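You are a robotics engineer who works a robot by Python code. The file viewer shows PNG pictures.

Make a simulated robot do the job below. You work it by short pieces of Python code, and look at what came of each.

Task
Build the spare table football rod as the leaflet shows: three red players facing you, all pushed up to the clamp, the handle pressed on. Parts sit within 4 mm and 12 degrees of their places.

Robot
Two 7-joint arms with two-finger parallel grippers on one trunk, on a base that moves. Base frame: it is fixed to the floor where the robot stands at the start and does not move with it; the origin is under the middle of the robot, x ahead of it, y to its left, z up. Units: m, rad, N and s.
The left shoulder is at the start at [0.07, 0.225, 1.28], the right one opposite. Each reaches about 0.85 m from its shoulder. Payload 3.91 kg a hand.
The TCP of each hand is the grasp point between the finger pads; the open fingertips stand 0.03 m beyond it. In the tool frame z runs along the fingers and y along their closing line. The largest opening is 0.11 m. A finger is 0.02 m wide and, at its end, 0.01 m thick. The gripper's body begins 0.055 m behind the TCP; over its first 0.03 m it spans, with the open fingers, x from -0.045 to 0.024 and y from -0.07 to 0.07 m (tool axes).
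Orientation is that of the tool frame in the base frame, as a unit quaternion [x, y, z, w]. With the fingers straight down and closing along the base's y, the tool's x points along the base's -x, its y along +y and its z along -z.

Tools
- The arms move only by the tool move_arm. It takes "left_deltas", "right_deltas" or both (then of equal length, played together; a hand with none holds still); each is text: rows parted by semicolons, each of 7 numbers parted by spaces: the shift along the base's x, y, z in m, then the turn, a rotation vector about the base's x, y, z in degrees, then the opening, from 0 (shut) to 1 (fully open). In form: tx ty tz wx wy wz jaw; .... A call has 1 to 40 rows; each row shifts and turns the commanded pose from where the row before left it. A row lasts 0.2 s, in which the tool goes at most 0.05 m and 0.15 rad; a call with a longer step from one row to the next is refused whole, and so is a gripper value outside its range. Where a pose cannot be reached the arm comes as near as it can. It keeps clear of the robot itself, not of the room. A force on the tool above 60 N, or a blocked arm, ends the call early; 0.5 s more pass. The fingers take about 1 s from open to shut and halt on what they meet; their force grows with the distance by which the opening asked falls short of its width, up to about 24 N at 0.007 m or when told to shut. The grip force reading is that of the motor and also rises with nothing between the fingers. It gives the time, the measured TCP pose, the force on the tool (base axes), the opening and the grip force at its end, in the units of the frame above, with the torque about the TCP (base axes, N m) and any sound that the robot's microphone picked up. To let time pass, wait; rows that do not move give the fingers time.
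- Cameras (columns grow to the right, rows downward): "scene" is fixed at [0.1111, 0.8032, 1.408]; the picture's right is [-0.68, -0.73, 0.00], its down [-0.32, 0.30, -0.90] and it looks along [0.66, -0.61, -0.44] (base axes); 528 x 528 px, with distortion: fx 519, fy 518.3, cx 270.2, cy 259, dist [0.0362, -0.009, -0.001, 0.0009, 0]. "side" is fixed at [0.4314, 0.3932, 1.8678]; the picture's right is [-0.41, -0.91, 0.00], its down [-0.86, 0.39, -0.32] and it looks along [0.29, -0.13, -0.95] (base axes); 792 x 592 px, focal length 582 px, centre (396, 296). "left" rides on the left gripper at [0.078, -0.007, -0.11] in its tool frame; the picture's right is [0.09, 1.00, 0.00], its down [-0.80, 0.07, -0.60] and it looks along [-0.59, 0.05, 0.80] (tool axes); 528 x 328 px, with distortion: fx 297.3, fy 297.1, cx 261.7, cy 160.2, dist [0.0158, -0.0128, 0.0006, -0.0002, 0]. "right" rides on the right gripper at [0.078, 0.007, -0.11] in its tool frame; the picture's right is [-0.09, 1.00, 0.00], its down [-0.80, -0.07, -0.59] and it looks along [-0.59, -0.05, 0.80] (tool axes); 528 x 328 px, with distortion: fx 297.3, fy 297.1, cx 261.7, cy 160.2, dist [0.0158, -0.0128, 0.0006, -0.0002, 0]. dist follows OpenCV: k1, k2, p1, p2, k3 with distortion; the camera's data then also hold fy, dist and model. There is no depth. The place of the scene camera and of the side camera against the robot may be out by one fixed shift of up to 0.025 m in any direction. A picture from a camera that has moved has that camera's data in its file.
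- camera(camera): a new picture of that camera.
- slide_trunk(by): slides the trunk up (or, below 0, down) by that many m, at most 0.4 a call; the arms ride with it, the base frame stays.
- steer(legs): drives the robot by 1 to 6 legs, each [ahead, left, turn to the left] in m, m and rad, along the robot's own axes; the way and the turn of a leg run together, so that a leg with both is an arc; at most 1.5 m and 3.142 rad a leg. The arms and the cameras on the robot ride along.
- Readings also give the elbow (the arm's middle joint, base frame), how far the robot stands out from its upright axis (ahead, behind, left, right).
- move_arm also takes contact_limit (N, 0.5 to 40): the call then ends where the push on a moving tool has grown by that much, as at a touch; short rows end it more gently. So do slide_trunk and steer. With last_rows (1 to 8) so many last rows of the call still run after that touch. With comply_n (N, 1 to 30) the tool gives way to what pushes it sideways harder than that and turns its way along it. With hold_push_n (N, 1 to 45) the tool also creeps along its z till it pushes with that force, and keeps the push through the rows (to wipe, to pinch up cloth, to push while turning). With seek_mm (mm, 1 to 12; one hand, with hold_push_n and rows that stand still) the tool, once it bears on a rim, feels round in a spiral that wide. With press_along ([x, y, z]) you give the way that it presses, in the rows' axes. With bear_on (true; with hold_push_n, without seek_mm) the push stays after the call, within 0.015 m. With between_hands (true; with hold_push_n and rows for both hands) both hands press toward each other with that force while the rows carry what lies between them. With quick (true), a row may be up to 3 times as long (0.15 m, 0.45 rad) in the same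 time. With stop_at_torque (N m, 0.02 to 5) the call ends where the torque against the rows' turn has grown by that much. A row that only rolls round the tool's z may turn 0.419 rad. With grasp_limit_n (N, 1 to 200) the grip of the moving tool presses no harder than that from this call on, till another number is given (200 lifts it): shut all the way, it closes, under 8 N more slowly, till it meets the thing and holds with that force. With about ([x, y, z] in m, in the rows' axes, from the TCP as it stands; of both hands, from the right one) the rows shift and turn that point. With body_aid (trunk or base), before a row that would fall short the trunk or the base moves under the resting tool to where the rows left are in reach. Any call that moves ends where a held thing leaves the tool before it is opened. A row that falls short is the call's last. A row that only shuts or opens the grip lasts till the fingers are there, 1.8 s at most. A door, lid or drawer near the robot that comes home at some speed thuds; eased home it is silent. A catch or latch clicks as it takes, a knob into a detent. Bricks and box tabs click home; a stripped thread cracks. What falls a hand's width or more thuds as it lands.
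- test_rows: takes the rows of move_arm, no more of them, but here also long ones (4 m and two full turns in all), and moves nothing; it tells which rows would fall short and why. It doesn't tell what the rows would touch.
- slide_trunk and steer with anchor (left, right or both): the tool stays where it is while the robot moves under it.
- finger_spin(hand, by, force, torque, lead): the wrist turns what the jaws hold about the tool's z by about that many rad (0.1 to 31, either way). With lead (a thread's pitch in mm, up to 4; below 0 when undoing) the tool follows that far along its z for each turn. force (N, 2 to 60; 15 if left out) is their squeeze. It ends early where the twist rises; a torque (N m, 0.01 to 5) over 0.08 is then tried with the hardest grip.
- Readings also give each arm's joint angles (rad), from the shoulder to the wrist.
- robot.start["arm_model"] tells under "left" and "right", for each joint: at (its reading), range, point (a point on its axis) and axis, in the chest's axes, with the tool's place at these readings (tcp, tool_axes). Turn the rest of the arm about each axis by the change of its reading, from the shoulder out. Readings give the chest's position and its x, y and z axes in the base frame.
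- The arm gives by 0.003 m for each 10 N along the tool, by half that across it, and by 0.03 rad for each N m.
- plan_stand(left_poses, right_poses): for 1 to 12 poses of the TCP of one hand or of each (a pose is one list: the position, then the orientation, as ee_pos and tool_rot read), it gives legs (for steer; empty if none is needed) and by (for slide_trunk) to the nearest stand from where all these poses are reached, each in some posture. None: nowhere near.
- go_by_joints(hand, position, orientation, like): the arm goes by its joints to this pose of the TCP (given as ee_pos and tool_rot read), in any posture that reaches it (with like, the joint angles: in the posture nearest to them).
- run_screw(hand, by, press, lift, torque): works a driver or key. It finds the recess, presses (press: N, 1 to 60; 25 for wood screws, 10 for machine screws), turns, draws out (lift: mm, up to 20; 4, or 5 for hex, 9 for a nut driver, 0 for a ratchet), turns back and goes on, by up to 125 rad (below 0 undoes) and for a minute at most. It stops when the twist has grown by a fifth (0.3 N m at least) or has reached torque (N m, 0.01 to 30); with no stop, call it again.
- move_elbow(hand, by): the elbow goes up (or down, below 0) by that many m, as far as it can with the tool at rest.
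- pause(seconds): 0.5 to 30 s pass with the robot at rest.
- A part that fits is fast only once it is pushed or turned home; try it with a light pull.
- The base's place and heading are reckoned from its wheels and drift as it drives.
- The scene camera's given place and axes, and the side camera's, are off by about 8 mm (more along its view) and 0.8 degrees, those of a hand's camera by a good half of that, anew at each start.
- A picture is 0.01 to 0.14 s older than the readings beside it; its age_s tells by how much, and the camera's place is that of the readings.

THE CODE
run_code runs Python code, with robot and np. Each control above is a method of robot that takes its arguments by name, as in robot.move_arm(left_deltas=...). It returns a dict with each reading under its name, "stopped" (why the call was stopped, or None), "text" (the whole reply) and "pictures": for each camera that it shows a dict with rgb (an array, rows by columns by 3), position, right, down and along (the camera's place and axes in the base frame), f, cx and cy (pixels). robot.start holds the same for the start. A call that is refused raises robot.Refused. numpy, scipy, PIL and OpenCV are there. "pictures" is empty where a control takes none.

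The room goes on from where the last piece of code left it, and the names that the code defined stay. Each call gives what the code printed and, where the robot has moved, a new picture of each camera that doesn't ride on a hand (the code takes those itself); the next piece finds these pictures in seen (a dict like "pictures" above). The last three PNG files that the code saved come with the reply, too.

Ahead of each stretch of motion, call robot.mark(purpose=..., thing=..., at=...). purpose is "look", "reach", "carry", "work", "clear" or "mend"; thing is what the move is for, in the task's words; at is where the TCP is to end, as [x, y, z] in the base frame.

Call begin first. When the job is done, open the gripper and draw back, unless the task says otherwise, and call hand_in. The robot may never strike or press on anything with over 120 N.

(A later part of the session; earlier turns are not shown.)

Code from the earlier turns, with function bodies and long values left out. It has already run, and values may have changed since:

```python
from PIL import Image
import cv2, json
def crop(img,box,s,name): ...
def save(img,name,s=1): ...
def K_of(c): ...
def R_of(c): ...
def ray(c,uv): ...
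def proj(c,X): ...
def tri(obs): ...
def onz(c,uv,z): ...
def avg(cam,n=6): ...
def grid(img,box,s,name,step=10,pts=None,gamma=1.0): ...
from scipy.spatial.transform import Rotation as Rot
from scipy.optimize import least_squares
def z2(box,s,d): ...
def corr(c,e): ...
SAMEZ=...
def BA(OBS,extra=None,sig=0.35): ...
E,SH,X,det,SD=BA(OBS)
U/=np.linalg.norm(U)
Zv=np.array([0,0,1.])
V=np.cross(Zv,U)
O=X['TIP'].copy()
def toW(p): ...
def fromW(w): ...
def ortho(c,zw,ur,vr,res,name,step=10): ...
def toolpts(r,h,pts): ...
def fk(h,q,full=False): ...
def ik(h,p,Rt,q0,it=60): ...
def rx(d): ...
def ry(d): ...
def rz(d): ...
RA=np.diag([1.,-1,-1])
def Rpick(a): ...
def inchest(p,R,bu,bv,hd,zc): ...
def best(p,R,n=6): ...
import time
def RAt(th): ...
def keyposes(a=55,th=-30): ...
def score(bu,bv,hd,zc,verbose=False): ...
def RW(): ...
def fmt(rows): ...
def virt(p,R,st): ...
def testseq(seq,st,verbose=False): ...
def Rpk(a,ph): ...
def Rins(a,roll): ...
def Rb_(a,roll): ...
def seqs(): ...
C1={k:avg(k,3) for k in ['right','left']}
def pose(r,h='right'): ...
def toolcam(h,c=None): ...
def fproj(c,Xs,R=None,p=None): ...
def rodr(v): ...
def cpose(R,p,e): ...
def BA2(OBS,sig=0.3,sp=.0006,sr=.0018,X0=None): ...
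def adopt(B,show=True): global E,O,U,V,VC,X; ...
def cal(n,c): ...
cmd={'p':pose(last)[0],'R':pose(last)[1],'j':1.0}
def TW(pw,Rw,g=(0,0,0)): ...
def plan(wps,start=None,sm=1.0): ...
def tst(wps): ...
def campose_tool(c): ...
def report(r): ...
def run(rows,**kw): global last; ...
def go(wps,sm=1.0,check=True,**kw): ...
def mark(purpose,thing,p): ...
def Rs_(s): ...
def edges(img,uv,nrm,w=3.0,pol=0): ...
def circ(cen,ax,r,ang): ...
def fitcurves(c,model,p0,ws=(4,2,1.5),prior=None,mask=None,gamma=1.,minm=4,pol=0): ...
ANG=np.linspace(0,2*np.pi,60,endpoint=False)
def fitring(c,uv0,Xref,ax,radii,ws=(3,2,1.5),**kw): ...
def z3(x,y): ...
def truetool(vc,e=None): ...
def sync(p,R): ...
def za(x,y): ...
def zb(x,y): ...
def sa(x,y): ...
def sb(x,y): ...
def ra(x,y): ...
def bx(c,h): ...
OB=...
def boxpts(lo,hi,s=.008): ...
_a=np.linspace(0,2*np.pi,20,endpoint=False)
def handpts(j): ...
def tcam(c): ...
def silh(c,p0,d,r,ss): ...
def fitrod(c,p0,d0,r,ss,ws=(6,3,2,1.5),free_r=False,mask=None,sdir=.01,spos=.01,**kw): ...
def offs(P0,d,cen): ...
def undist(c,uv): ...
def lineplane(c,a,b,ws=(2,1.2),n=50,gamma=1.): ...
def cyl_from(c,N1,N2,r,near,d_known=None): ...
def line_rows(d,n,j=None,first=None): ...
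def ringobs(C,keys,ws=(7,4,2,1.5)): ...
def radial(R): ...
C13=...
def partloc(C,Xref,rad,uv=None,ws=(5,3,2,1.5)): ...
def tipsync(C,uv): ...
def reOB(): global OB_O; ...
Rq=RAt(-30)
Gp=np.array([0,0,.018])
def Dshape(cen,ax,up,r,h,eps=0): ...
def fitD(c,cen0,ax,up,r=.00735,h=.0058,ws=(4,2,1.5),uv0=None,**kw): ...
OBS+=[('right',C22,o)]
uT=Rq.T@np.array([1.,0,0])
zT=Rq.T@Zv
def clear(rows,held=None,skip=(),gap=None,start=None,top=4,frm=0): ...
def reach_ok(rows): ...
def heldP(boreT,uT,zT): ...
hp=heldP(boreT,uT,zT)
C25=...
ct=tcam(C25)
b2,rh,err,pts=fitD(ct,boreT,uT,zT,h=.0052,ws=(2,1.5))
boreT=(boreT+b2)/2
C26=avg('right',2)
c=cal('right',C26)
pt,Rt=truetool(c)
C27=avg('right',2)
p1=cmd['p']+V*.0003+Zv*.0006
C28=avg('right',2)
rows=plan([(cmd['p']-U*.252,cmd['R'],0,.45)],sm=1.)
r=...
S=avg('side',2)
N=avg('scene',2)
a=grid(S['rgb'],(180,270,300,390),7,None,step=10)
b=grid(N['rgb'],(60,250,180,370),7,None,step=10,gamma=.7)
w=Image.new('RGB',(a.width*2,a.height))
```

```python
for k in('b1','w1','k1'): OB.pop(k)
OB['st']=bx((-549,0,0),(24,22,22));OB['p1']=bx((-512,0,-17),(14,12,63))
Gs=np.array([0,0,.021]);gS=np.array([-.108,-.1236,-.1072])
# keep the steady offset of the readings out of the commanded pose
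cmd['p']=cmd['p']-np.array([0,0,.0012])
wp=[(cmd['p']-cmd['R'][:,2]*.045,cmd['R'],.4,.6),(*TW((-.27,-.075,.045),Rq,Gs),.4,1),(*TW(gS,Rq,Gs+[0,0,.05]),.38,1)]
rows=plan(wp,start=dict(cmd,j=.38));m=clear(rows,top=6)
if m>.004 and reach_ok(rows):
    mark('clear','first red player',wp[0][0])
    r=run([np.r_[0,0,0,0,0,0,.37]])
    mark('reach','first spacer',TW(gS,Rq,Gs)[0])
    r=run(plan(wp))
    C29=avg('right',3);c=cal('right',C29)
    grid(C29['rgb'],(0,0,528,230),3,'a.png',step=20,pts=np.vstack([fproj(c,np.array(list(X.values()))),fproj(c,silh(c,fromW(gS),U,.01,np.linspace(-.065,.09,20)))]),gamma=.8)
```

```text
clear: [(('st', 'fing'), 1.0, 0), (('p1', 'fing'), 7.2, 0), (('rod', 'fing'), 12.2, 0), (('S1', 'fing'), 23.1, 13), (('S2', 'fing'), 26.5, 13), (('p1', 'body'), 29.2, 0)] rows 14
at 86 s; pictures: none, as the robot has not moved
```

```python
OB['st']=bx((-562,0,0),(14,22,22))
m=clear(rows,top=3)
if m>.004 and reach_ok(rows):
    mark('clear','first red player',wp[0][0])
    r=run([np.r_[0,0,0,0,0,0,.37]])
    mark('reach','first spacer',TW(gS,Rq,Gs)[0])
    r=run(plan(wp))
    C29=avg('right',3);c=cal('right',C29)
    grid(C29['rgb'],(0,0,528,230),3,'a.png',step=20,pts=np.vstack([fproj(c,np.array(list(X.values()))),fproj(c,silh(c,fromW(gS),U,.01,np.linspace(-.065,.09,20)))]),gamma=.8)
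```

```text
clear: [(('p1', 'fing'), 7.2, 0), (('rod', 'fing'), 12.2, 0), (('S1', 'fing'), 23.1, 13)] rows 14
t 87.6 stop None err [-0.5  1.1  1.6] [ 0.11 -0.1   0.14] W [-502.     2.8   17.2] F [-0.2  0.1  0.3] T [ 0.03 -0.02  0.02] gap 0.0406 0.0 q [ 1.56  0.18 -1.83  0.56 -0.96  0.52  1.02]
    ["right joints allow a turn about the tool's z of: [2.269, -4.712]"]
t 91.8 stop None err [-1.8  0.6  1.6] [-0.17  0.13  0.42] W [ -74.3 -123.   -44.1] F [ 0.1 -0.2 -0.1] T [ 0.01 -0.03 -0.02] gap 0.0426 0.1 q [ 1.39  1.56 -1.74  1.68 -0.94  0.4   0.6 ]
    ["right joints allow a turn about the tool's z of: [2.269, -3.491]"]
at 92 s; pictures: scene, side, a.png
```

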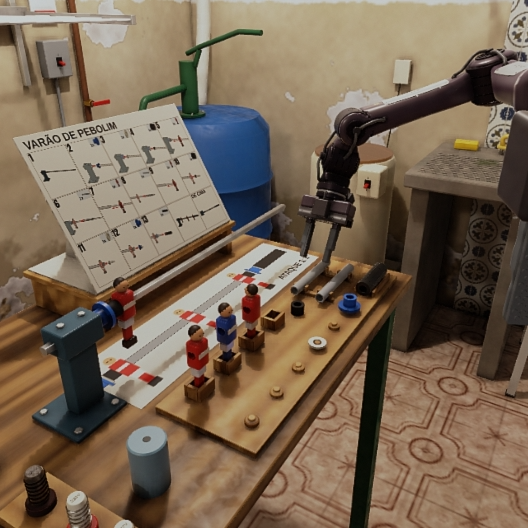

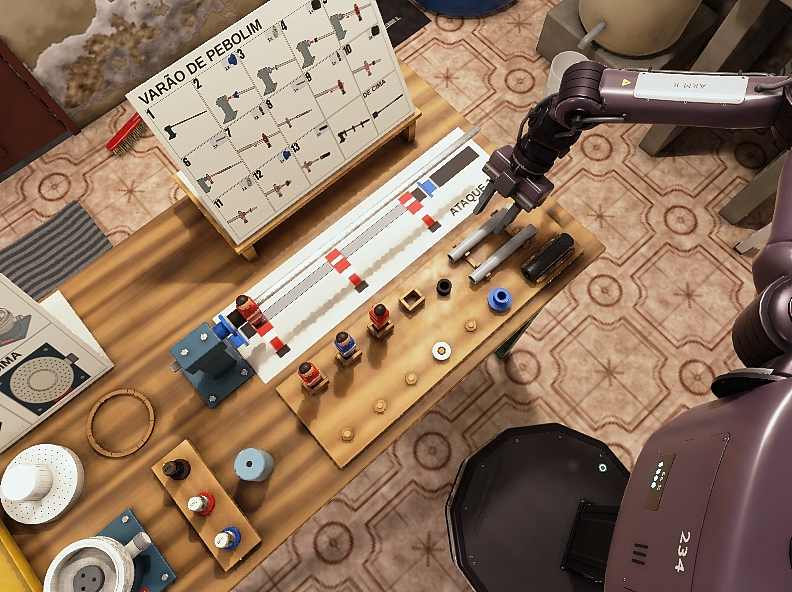

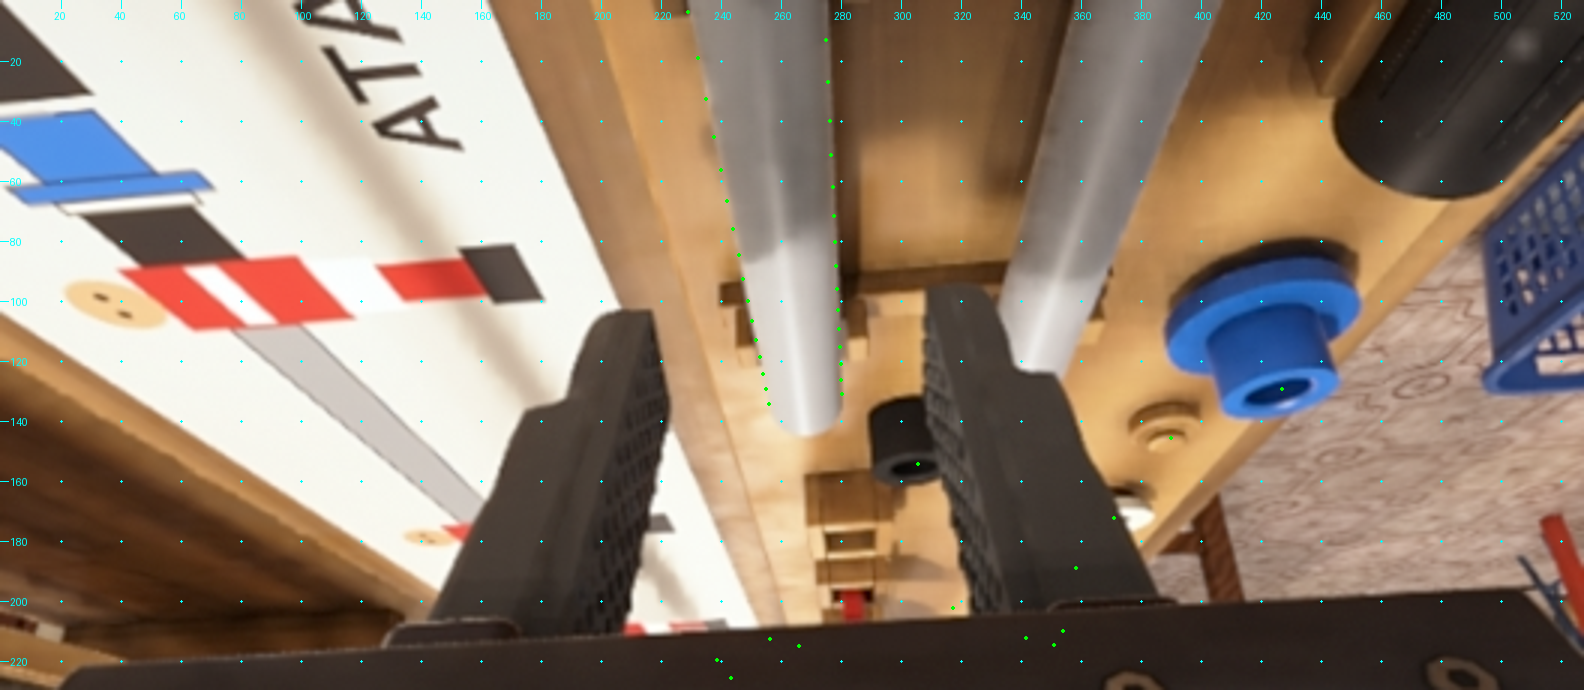

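```python
def blob(C,uv,r=2.5):
    g=C['rgb'].astype(float).mean(2);uv=np.array(uv,float)
    for it in range(4):
        x0,y0=np.round(uv).astype(int);R_=int(np.ceil(r))+1
        yy,xx=np.mgrid[y0-R_:y0+R_+1,x0-R_:x0+R_+1];pt_=g[y0-R_:y0+R_+1,x0-R_:x0+R_+1];d=np.hypot(xx-uv[0],yy-uv[1])
        bg=np.median(pt_[(d>r-.3)&(d<r+1.2)]);w=np.maximum(0,bg-pt_-3)*(d<=r+.3)
        uv=np.array([(w*xx).sum(),(w*yy).sum()])/w.sum()
    return tuple(uv)
def corner(C,uv,w=3):
    g=C['rgb'].astype(np.float32).mean(2)
    return tuple(cv2.cornerSubPix(g,np.array([[uv]],np.float32),(w,w),(-1,-1),(3,40,.001))[0,0].astype(float))
o29=dict(E1=blob(C29,z3(101,297),3.5),E2=blob(C29,z3(125,315),3.5),F1=corner(C29,z3(514,245)),F2=corner(C29,z3(544,299)))
u_,rr,err,pts,cen=fitring(cal('right',C29),z3(1276,390),X['B2'],Zv,[.0078,.013],ws=(2,1.5),prior=lambda q:(q[2:]-np.array([.0078,.013]))/.0003);o29['B2']=u_;print(err)
def z9(x,y): return (180+x/9-.5,30+y/9-.5)
o25=dict(E1=blob(C25,z9(213,444)),E2=blob(C25,z9(230,481)),F1=corner(C25,z9(1033,333)),F2=corner(C25,z9(1027,444)),TIP=(223.4,102.6))
def z6(x,y): return (200+x/6-.5,40+y/6-.5)
o27=dict(E1=blob(C27,z6(867-780,206)),E2=blob(C27,z6(878-780,236)),F1=corner(C27,z6(1529-780,121)),F2=corner(C27,z6(1517-780,213)))
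o13=dict(E1=blob(C13,z3(1016,78),2),E2=blob(C13,z3(1021,91),2),F1=corner(C13,z3(1209,301)),F2=corner(C13,z3(1184,323)))
i13=[i for i,o_ in enumerate(OBS) if o_[1] is C13][0];OBS[i13][2].update(o13)
OBS[4][2].update(F1=corner(C1['right'],ra(41,495),2),F2=corner(C1['right'],ra(150,531),2))
OBS[1][2].update(F1=sb(362,772),F2=sb(299,826))
OBS+=[('right',C25,o25),('right',C27,o27),('right',C29,o29)]
SAMEZ[5]=['PBR','PFR','PFL','TC','E1','E2','F1','F2']
t0=time.time();B=BA2(OBS,X0=X,sp=.0008,sr=.0018);adopt(B,False);print(time.time()-t0,O,U,E['right'],B['cost'])
for i in(1,4,i13,-5,-4,-3): print({k:v for k,v in B['det'][i][1].items() if k in('E1','E2','F1','F2','TIP','B2')})
print((B['vn'][-4:]*1000).round(1))
pt,Rt=truetool(VC[-2]);print('C27 bore',toW(pt+Rt@boreT)*1000)
for k in('E1','E2','F1','F2','TFL','B2','K2','W2'): print(k,(toW(X[k])*1000).round(1),end=' ')
```

```text
0.2587314930512098
23.24276614189148 [0.9293 0.0144 0.9839] [ 0.2901 -0.957   0.    ] [ 0.0003  0.001   0.0078 -0.0093 -0.008  -0.0046] 70.42723826926766
{'B2': [0.2, -0.2], 'TIP': [-0.1, -0.0], 'F1': [-0.3, 0.2], 'F2': [-0.0, -0.3]}
{'F1': [-0.4, -0.1], 'F2': [0.3, 0.1]}
{'TIP': [-0.1, 0.1], 'E1': [0.0, -0.1], 'E2': [0.1, -0.0], 'F1': [-0.1, -0.1], 'F2': [0.0, 0.0]}
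{'E1': [-0.0, 0.0], 'E2': [-0.0, 0.1], 'F1': [-0.2, -0.1], 'F2': [0.5, 0.1], 'TIP': [-0.1, -0.1]}
{'E1': [0.0, -0.0], 'E2': [-0.0, 0.0], 'F1': [0.1, -0.1], 'F2': [-0.1, 0.2]}
{'E1': [0.0, 0.0], 'E2': [-0.0, 0.1], 'F1': [0.0, 0.2], 'F2': [-0.0, -0.4], 'B2': [0.0, -0.0]}
[[-0.3 -0.2  0.5  0.8  0.5  0.6]
 [-0.  -0.2 -0.3 -0.3  0.7  0.2]
 [ 0.3  0.2  0.  -0.5  0.3  0.3]
 [ 0.1 -0.5  0.   0.7  0.3 -0.3]]
C27 bore [-8.9686 -0.6674  0.9393]
E1 [-138.3   55.3 -132.9] E2 [-146.4   55.3 -132.9] F1 [-130.9  -56.  -133. ] F2 [-153.9  -56.1 -132.8] TFL [-563.6 -274.5 -125.3] B2 [-159.9 -240.1  -92. ] K2 [-219.1 -156.4 -104.4] W2 [-304.  -240.2 -112.1]
at 92 s; pictures: none, as the robot has not moved
```

```python
def multicyl(views,w0,r,urange,ws=(2.5,1.5,1.2),sdir=.003):
    """views: list of (cam, mask or None)"""
    p=np.zeros(5);ss=np.linspace(*urange,40);P0=fromW(w0)
    def pts(c,q,e=0): return silh(c,P0+q[0]*V+q[1]*Zv,U+q[2]*V+q[3]*Zv,r+q[4],ss+e)
    for w in ws:
        D=[]
        for c,mask in views:
            uv=fproj(c,pts(c,p));t=fproj(c,pts(c,p,.0005))-uv;t/=np.linalg.norm(t,axis=1)[:,None];n=np.c_[t[:,1],-t[:,0]]
            d,m=edges(c['rgb'].astype(float),uv,n,w);H_,W_=c['rgb'].shape[:2]
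            ok=(m>5)&(uv[:,0]>3)&(uv[:,0]<W_-4)&(uv[:,1]>3)&(uv[:,1]<H_-4)
            if mask: ok&=mask(uv)
            D.append((c,uv+d[:,None]*n,n,ok))
        f=lambda q:np.concatenate([((fproj(c,pts(c,q))-tg)*n).sum(1)[ok] for c,tg,n,ok in D]+[q[2:4]/sdir])
        p=least_squares(f,p,loss='cauchy',f_scale=.3,x_scale=.001).x
    print('axis',((w0+[0,p[0],p[1]])*1000).round(2),'dir',p[2:4],'r',round((r+p[4])*1000,2),[(round(float(np.median(np.abs(((fproj(c,pts(c,p))-tg)*n).sum(1)[ok]))),2),int(ok.sum())) for c,tg,n,ok in D])
    return w0+[0,p[0],p[1]]
top200=lambda uv:uv[:,1]<195
s1=multicyl([(VC[0],None),(VC[1],None),(VC[3],top200),(VC[4],top200),(VC[i13],top200),(VC[-1],top200)],np.array([-.108,-.1232,-.106]),.0095,(-.06,.085))
s2=multicyl([(VC[0],None),(VC[1],None),(VC[3],top200),(VC[-1],lambda uv:uv[:,1]<95)],np.array([-.108,-.181,-.106]),.0095,(-.06,.085))
hh=multicyl([(VC[0],None),(VC[1],None),(VC[3],top200)],np.array([-.035,-.2398,-.107]),.016,(-.045,.045))
c=VC[-1]
grid(C29['rgb'],(225,90,305,160),10,'a.png',step=10,pts=fproj(c,circ(fromW([-.173,s1[1],s1[2]]),U,.0095,ANG)),gamma=.8)
c=VC[i13]
grid(C13['rgb'],(380,110,528,200),9,'b.png',step=10,pts=np.vstack([fproj(c,circ(fromW([u,s1[1],s1[2]]),U,r_,ANG[::2])) for u,r_ in((-.173,.0095),(-.0165,.0095),(-.0165,.0075))]),gamma=.8)
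```

```text
axis [-108.   -124.27 -105.93] dir [-0.0001  0.0002] r 10.05 [(0.2, 80), (0.22, 80), (0.75, 80), (0.24, 25), (0.26, 80), (0.23, 65)]
axis [-108.   -181.06 -105.86] dir [0.0002 0.0005] r 10.1 [(0.1, 80), (0.27, 80), (0.42, 80), (0.16, 37)]
axis [ -35.   -242.41 -106.89] dir [0.0002 0.0001] r 17.09 [(0.11, 80), (0.19, 80), (0.27, 80)]
at 92 s; pictures: a.png, b.png
```

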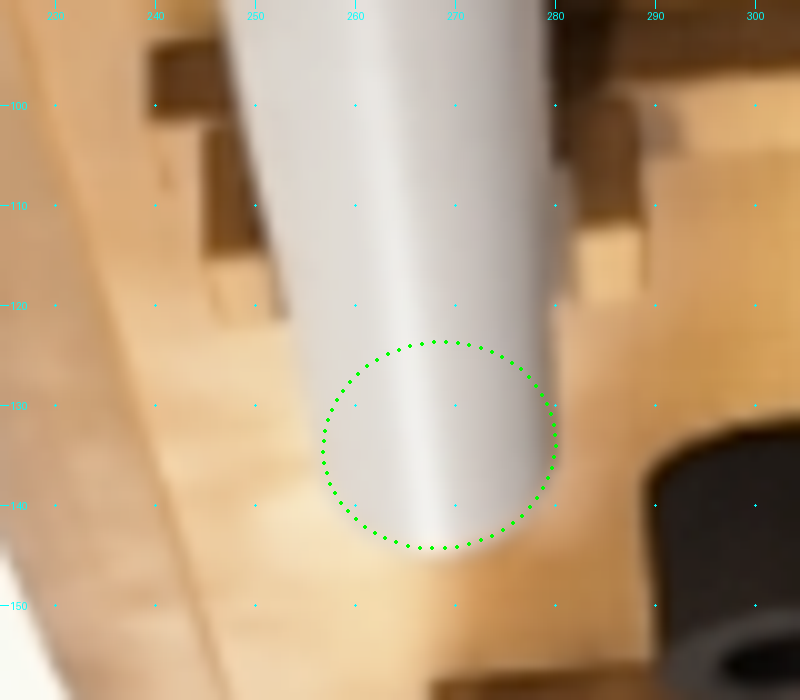

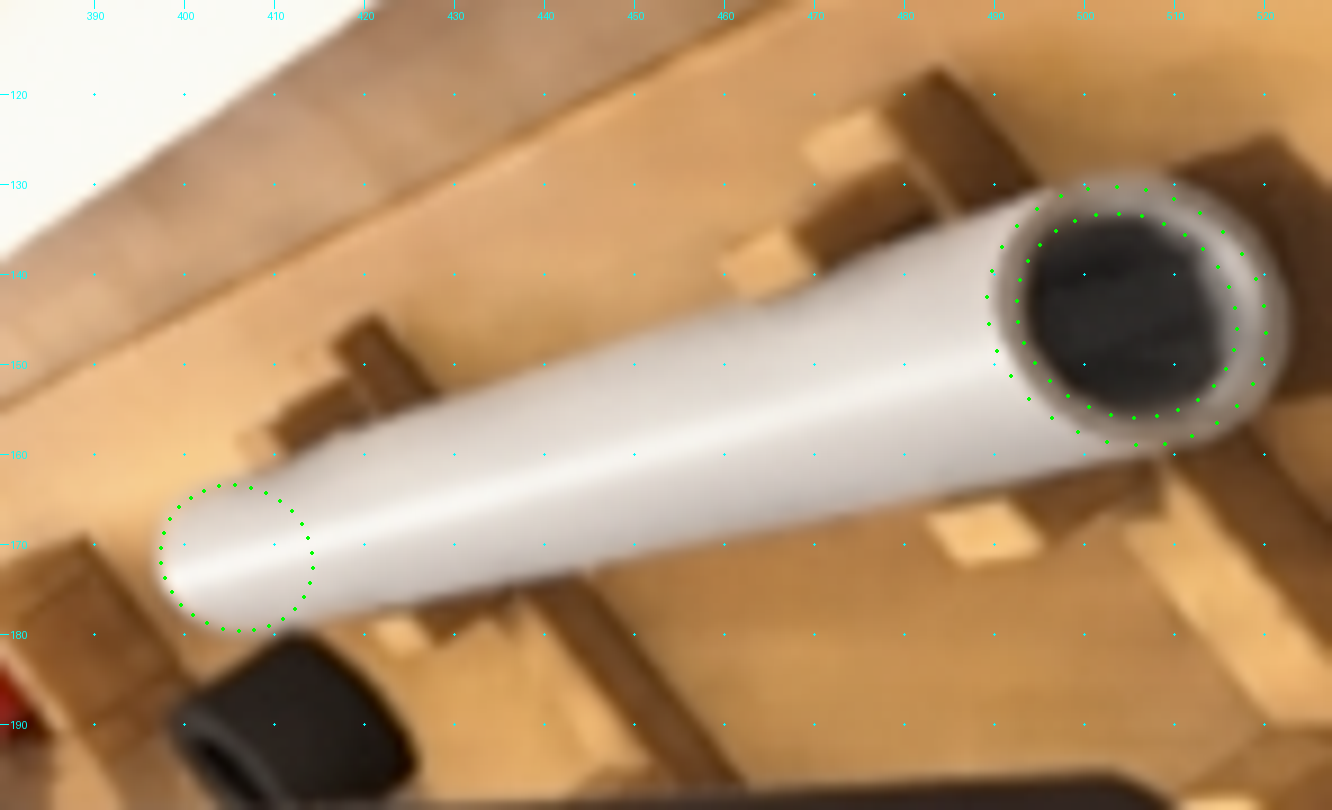

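```python
pt,Rt=truetool(VC[-1]);print('true-cmd',RW().T@(pt-cmd['p'])*1000,np.degrees(RW().T@Rot.from_matrix(Rt@cmd['R'].T).as_rotvec()));sync(pt,Rt)
gS=np.array([-.108,-.1242,-.1059])
r=go([(*TW(gS,Rq,Gs),.33,.45)],sm=.7)
r=run([np.r_[0,0,0,0,0,0,0]])
C30=avg('right',3);ct=tcam(C30)
def tubefit(ct,G0,r_,ss,ws=(4,2,1.5),mask=None):
    P0,d,rr,err,uv,tg=fitrod(ct,G0,uT,r_,ss,ws=ws,sdir=.005,spos=.002,mask=mask)
    print('tube off W',(Rq@(P0-G0)*1000).round(2),'dir',(Rq@d).round(4),round(err,2));return P0,d,uv,tg
P0,d,uv,tg=tubefit(ct,Gs,.01005,np.r_[np.linspace(-.06,-.02,20),np.linspace(.018,.07,30)])
grid(C30['rgb'],(190,0,340,215),6,'a.png',step=10,pts=np.vstack([tg,fproj(ct,circ(Gs-uT*.065,uT,.01,ANG[::2]))]),gamma=.8)
```

```text
true-cmd [-0.7609 -1.1249  0.6226] [-0.0457  0.2098  0.2884]
t 92.9 stop None err [0.7 0.7 0.3] [-0.02 -0.18  0.13] W [ -96.8 -123.5  -87.4] F [ 0.4 -0.7 -0.4] T [ 0.01 -0.    0.01] gap 0.0366 0.0 q [ 1.31  1.48 -1.78  1.66 -0.79  0.36  0.66]
    ["right joints allow a turn about the tool's z of: [2.269, -3.665]"]
t 93.6 stop None err [0.4 1.1 0.5] [-0.02 -0.18  0.13] W [ -97.1 -123.1  -87.2] F [ 0.6  0.5 -0.5] T [ 0.02 -0.05  0.  ] gap 0.0185 23.9 q [ 1.31  1.47 -1.78  1.65 -0.79  0.36  0.66]
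    ["right joints allow a turn about the tool's z of: [2.269, -3.665]"]
tube off W [-0.   -0.14 -0.71] dir [ 1.     -0.0006 -0.0054] 0.14
at 94 s; pictures: scene, side, a.png
```

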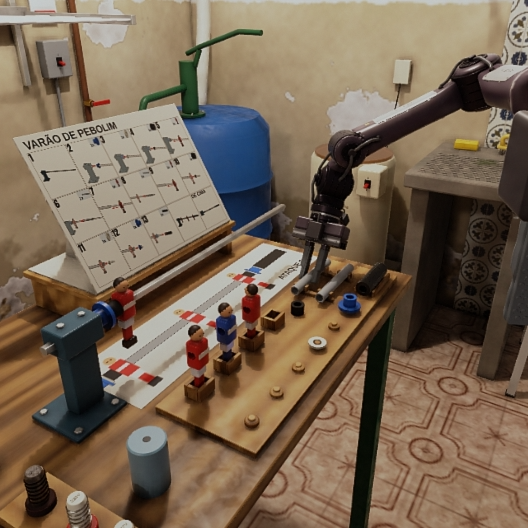

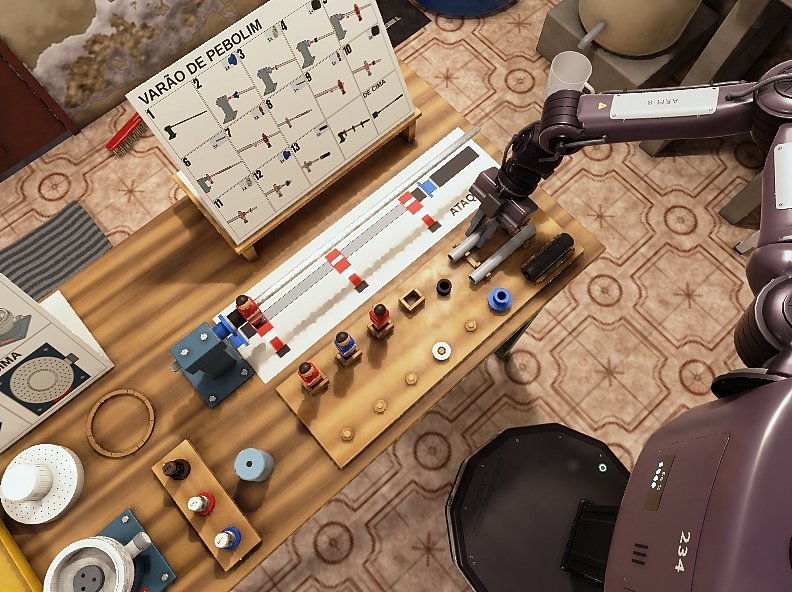

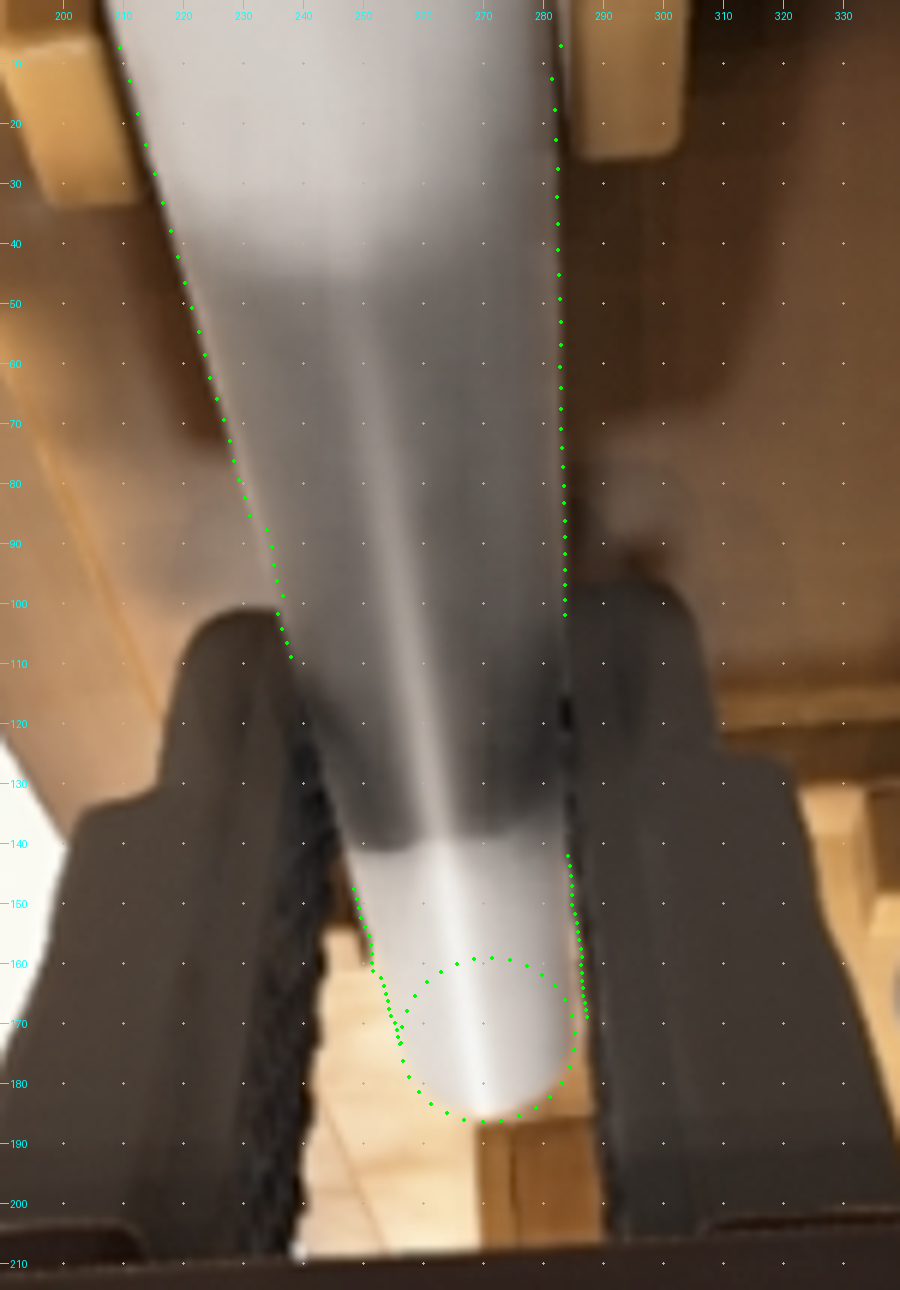

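```python
frontT=Gs-uT*.065-zT*.0003
def heldS(frontT,L=.157,r_=.01): return np.vstack([circ(frontT+uT*s,uT,r_,_a[::2]) for s in np.linspace(0,L,22)])
hs=heldS(frontT);OB.pop('S1');OB['cr']=bx((-94,-152,-116),(56,46,10))
wp=[(cmd['p']+[0,0,.025],cmd['R'],0,.4),(*TW((.005,-.045,-.025),Rq,frontT),0,1),(*TW((.016,-.012,-.011),Rq,frontT),0,.6),(*TW((.012,0,-.009),Rq,frontT),0,.4)]
rows=plan(wp);m=clear(rows,hs,gap=.0185,top=6,frm=3)
if m>.005 and reach_ok(rows):
    mark('carry','first spacer',TW((-.172,0,0),Rq,frontT)[0])
    r=run(rows)
    C31=avg('right',3);c=cal('right',C31);ct=tcam(C31)
    grid(C31['rgb'],(0,0,528,230),3,'a.png',step=20,pts=fproj(c,np.array(list(X.values()))),gamma=.8)
    grid(C31['rgb'],(235,150,305,215),14,'b.png',step=10,gamma=.8,pts=np.vstack([fproj(c,circ(O,U,.0047,ANG[::3])),fproj(ct,circ(frontT,uT,.01,ANG[::2]))]))
```

```text
clear: [(('rod', 'held'), 12.0, 9), (('rod', 'body'), 22.7, 4), (('cr', 'fing'), 26.0, 3), (('cr', 'held'), 29.0, 3), (('rod', 'fing'), 42.5, 5), (('tray', 'fing'), 45.9, 3)] rows 10
t 96.8 stop None err [0.6 1.  1. ] [ 0.08 -0.03 -0.22] W [88.1  1.  10.5] F [0.1 0.5 1. ] T [-0.01  0.01 -0.01] gap 0.0185 24.5 q [ 1.65  1.02 -2.4   0.44 -1.25  1.22 -0.04]
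    ["right joints allow a turn about the tool's z of: [3.142, -3.142]"]
at 97 s; pictures: scene, side, a.png, b.png
```

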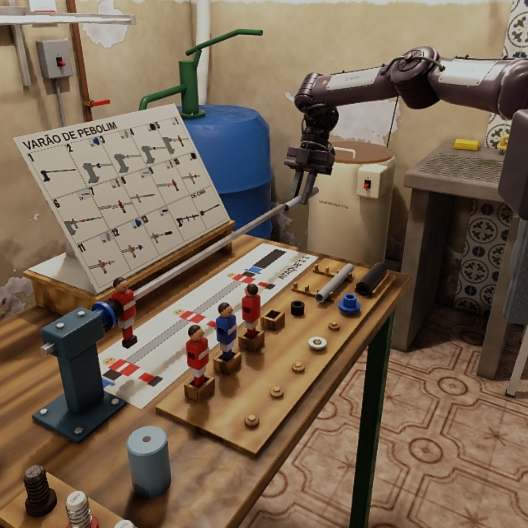

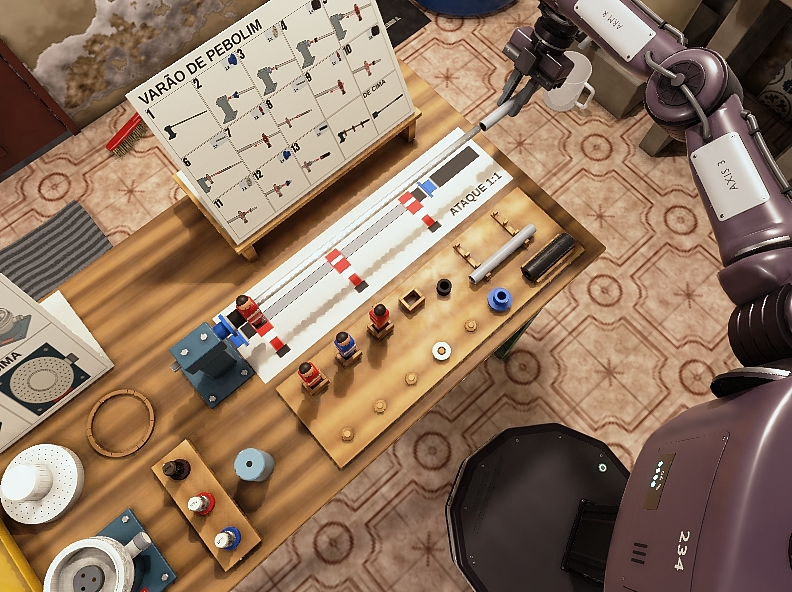

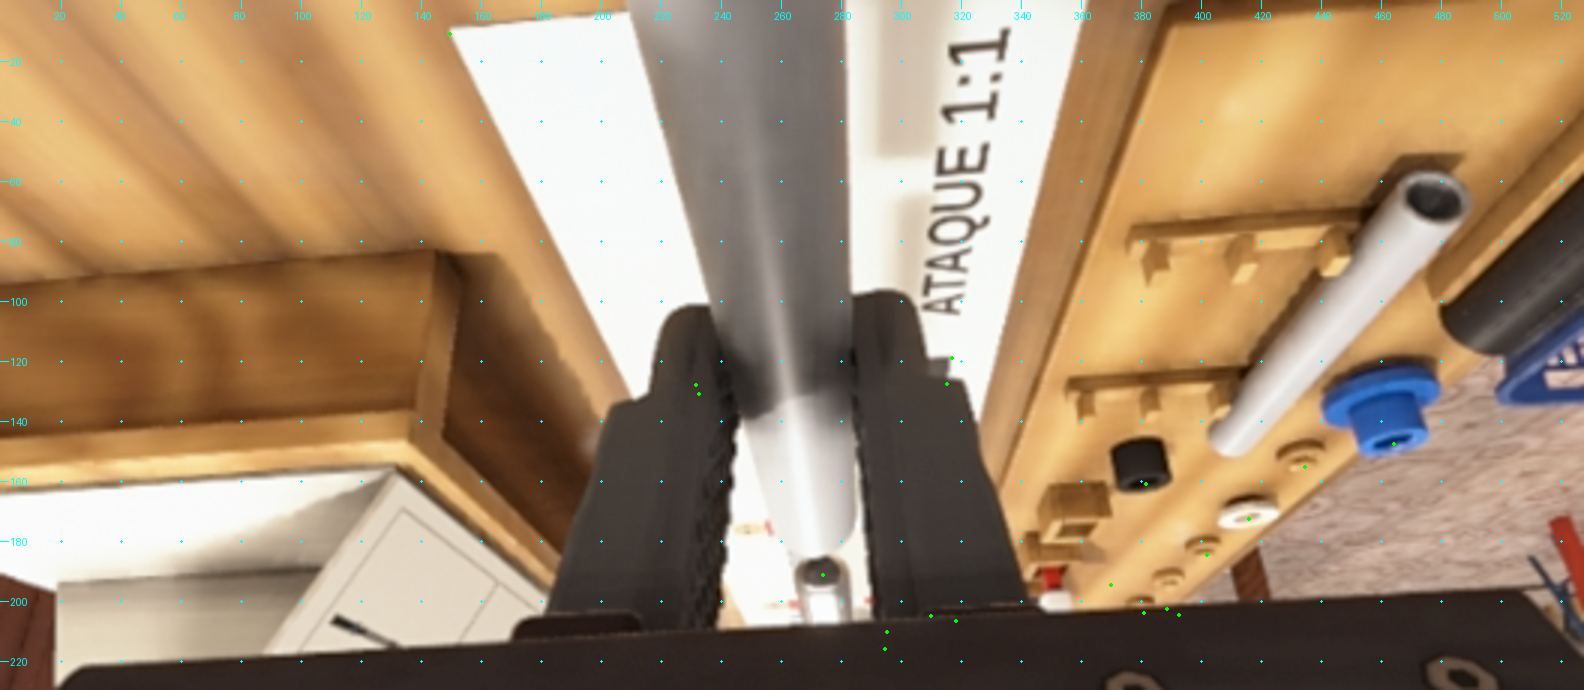

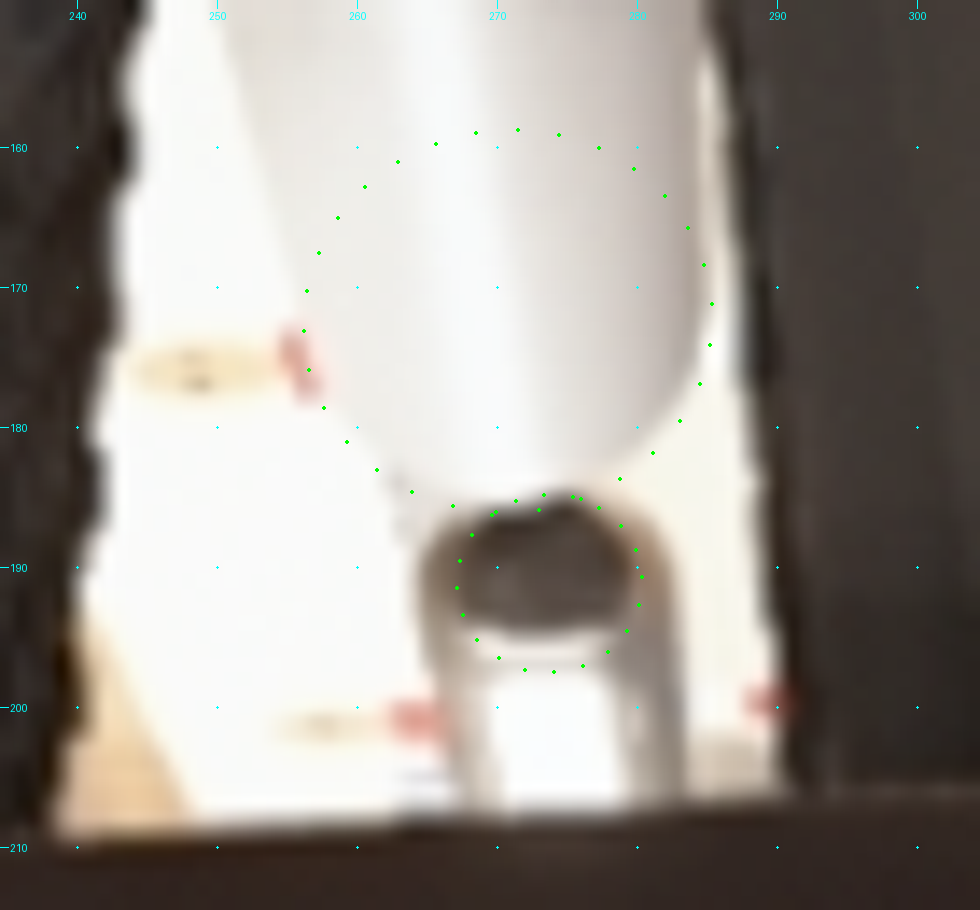

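```python
pt,Rt=tipsync(C31,(273.15,190.6));sync(pt,Rt)
fT=frontT+np.cross(zT,uT)*.0001
rows=plan([(*TW((.007,0,.0002),Rq,fT),0,.11),(*TW((-.03,0,.0002),Rq,fT),0,.12)],sm=.3)
r=run(rows,contact_limit=10)
C32=avg('right',2);ct=tcam(C32)
grid(C32['rgb'],(235,150,305,215),10,'b.png',step=10,gamma=.8,pts=fproj(ct,circ(frontT,uT,.01,ANG[::2])))
```

```text
tip seen-pred [-0.   0.4 -0.4] true-cmd [ 0.6  0.5 -0.5] [ 0.08  0.1  -0.02]
t 99.2 stop None err [-1.3  1.4  0.2] [ 0.13  0.32 -0.21] W [44.2  1.3 18.9] F [-0.2  2.1  2.7] T [ 0.09  0.1  -0.13] gap 0.0185 24.3 q [ 1.74  1.15 -2.14  0.72 -1.3   0.88  0.06]
    ["right joints allow a turn about the tool's z of: [2.967, -3.316]"]
at 99 s; pictures: scene, side, b.png
```

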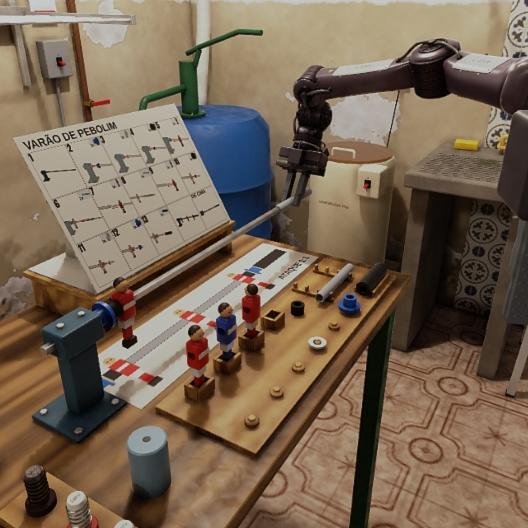

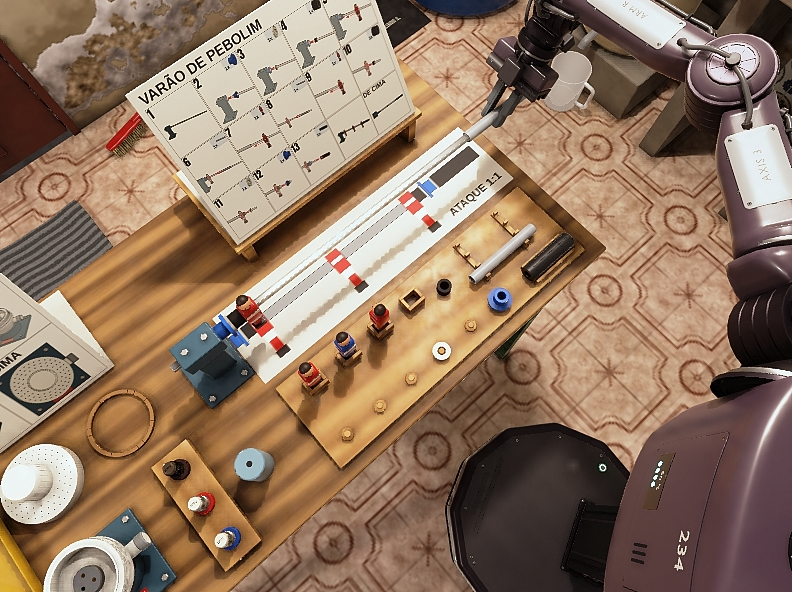

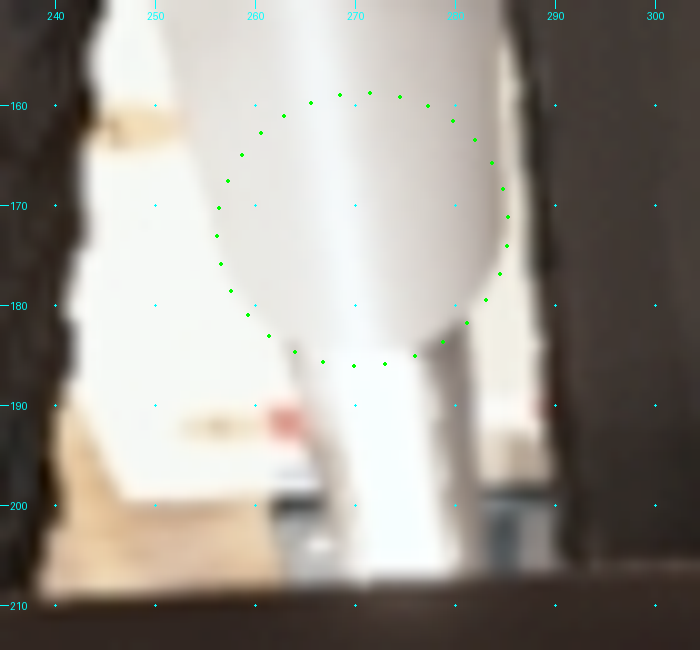

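```python
p1=cmd['p']+V*.0005+Zv*.0007
rows=plan([(p1-U*.008,cmd['R'],0,.25),(p1-U*.143,cmd['R'],0,.4)],sm=1.)
if reach_ok(rows): r=run(rows)
OB['t1']=bx((-95,0,0),(79,10,10))
p3=np.array([-.3548,-.1352,-.0452])
for th in(-30,-20,-10):
  for sg in(1,-1):
    Rt_=RAt(th);R3=rz(180)@Rt_
    seq=[(cmd['p']-cmd['R'][:,2]*.04,cmd['R']),TW((-.25,-.11,.06),rz(90*sg)@Rt_,Gp),TW(p3,R3,Gp+[0,0,.07]),TW(p3,R3,Gp),TW(p3+[0,0,.045],R3,Gp),TW((-.2,-.12,.04),rz(90*sg)@Rt_,Gp),TW((.03,-.025,.045),Rt_,Gp),TW((.025,0,0),Rt_,Gp),TW((-.33,0,0),Rt_,Gp)]
    print(th,sg,tst(seq))
```

```text
t 101.6 stop None err [-1.9 -0.2  0.7] [ 0.29 -0.22  0.05] W [-99.4   0.2  20.1] F [-0.   3.7  1.5] T [ 0.06 -0.14  0.02] gap 0.0185 24.0 q [ 1.66  1.18 -1.85  1.15 -1.16  0.57  0.51]
    ["right joints allow a turn about the tool's z of: [2.618, -3.665]"]
-30 1 right hand would fall short: row 2, 3, 4, 6 (row 2: joint 3, 5 at its end (1 is at the shoulder); short by 0.006 m and 0.052 rad; another posture of the arm reaches the l
-30 -1 right hand would fall short: row 2, 3, 4, 5, 6 (row 2: joint 5, 7 at its end (1 is at the shoulder); short by 0.006 m and 0.035 rad; another posture of the arm reaches th
-20 1 every row is in reach
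-20 -1 right hand would fall short: row 3, 4, 5, 6 (row 3: joint 5, 7 at its end (1 is at the shoulder); short by 0.14 m and 1.553 rad; another posture of the arm reaches the la
-10 1 every row is in reach
-10 -1 right hand would fall short: row 3, 4, 5, 6 (row 3: joint 5, 7 at its end (1 is at the shoulder); short by 0.12 m and 1.484 rad; another posture of the arm reaches the la
at 102 s; pictures: scene, side
```

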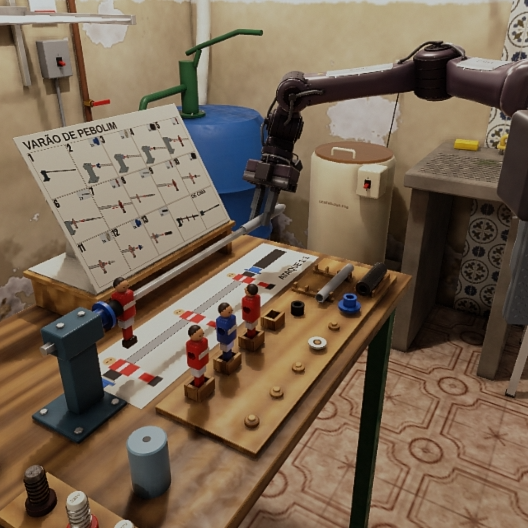

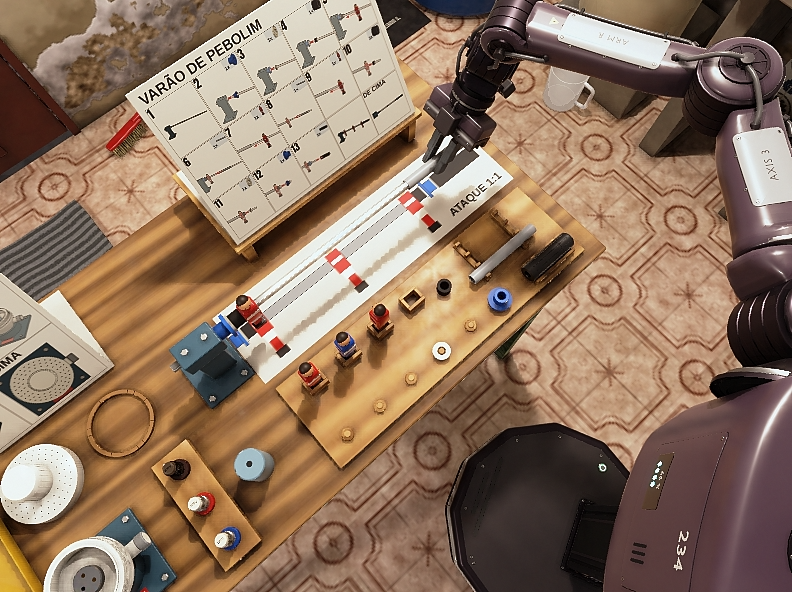

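```python
R20=RAt(-20);R3=rz(180)@R20
gP3=p3+[-.002,0,0]
wp=[(cmd['p']-cmd['R'][:,2]*.04,cmd['R'],.42,.6),(*TW((-.25,-.09,.05),rz(90)@RA,Gp),.45,1),(*TW(gP3,R3,Gp+[0,0,.072]),.45,1)]
rows=plan(wp,start=dict(cmd,j=.34));m=clear(rows,top=6)
if m>.004 and reach_ok(rows):
    mark('clear','first spacer',wp[0][0])
    r=run([np.r_[0,0,0,0,0,0,.33]])
    mark('reach','second red player',TW(gP3,R3,Gp)[0])
    r=run(plan(wp))
    C33=avg('right',3);c=cal('right',C33)
    grid(C33['rgb'],(0,0,528,230),3,'a.png',step=20,pts=np.vstack([fproj(c,np.array(list(X.values()))),fproj(c,circ(fromW(p3+[-.014,0,0]),U,.0073,ANG[::3]))]),gamma=.8)
```

```text
clear: [(('t1', 'fing'), 8.8, 0), (('rod', 'fing'), 11.8, 0), (('P3', 'fing'), 12.1, 23), (('PB', 'fing'), 30.5, 26), (('t1', 'body'), 46.7, 0), (('rod', 'body'), 49.7, 0)] rows 27
t 103.0 stop None err [-1.2 -0.2  1.1] [ 0.16 -0.28 -0.08] W [-98.7   0.2  20.5] F [0.2 0.6 0.2] T [0.02 0.02 0.01] gap 0.0367 0.1 q [ 1.67  1.18 -1.88  1.15 -1.13  0.59  0.52]
    ["right joints allow a turn about the tool's z of: [2.618, -3.665]"]
t 108.9 stop None err [-3.2 -0.9  0.4] [-0.15  0.26  0.11] W [-390.8 -136.1   39.8] F [-1.   0.   0.3] T [ 0.01 -0.01  0.01] gap 0.0495 0.2 q [ 1.99 -0.05 -2.45  1.18 -1.3   0.72 -1.69]
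    ["right joints allow a turn about the tool's z of: [4.712, -1.396]"]
at 109 s; pictures: scene, side, a.png
```

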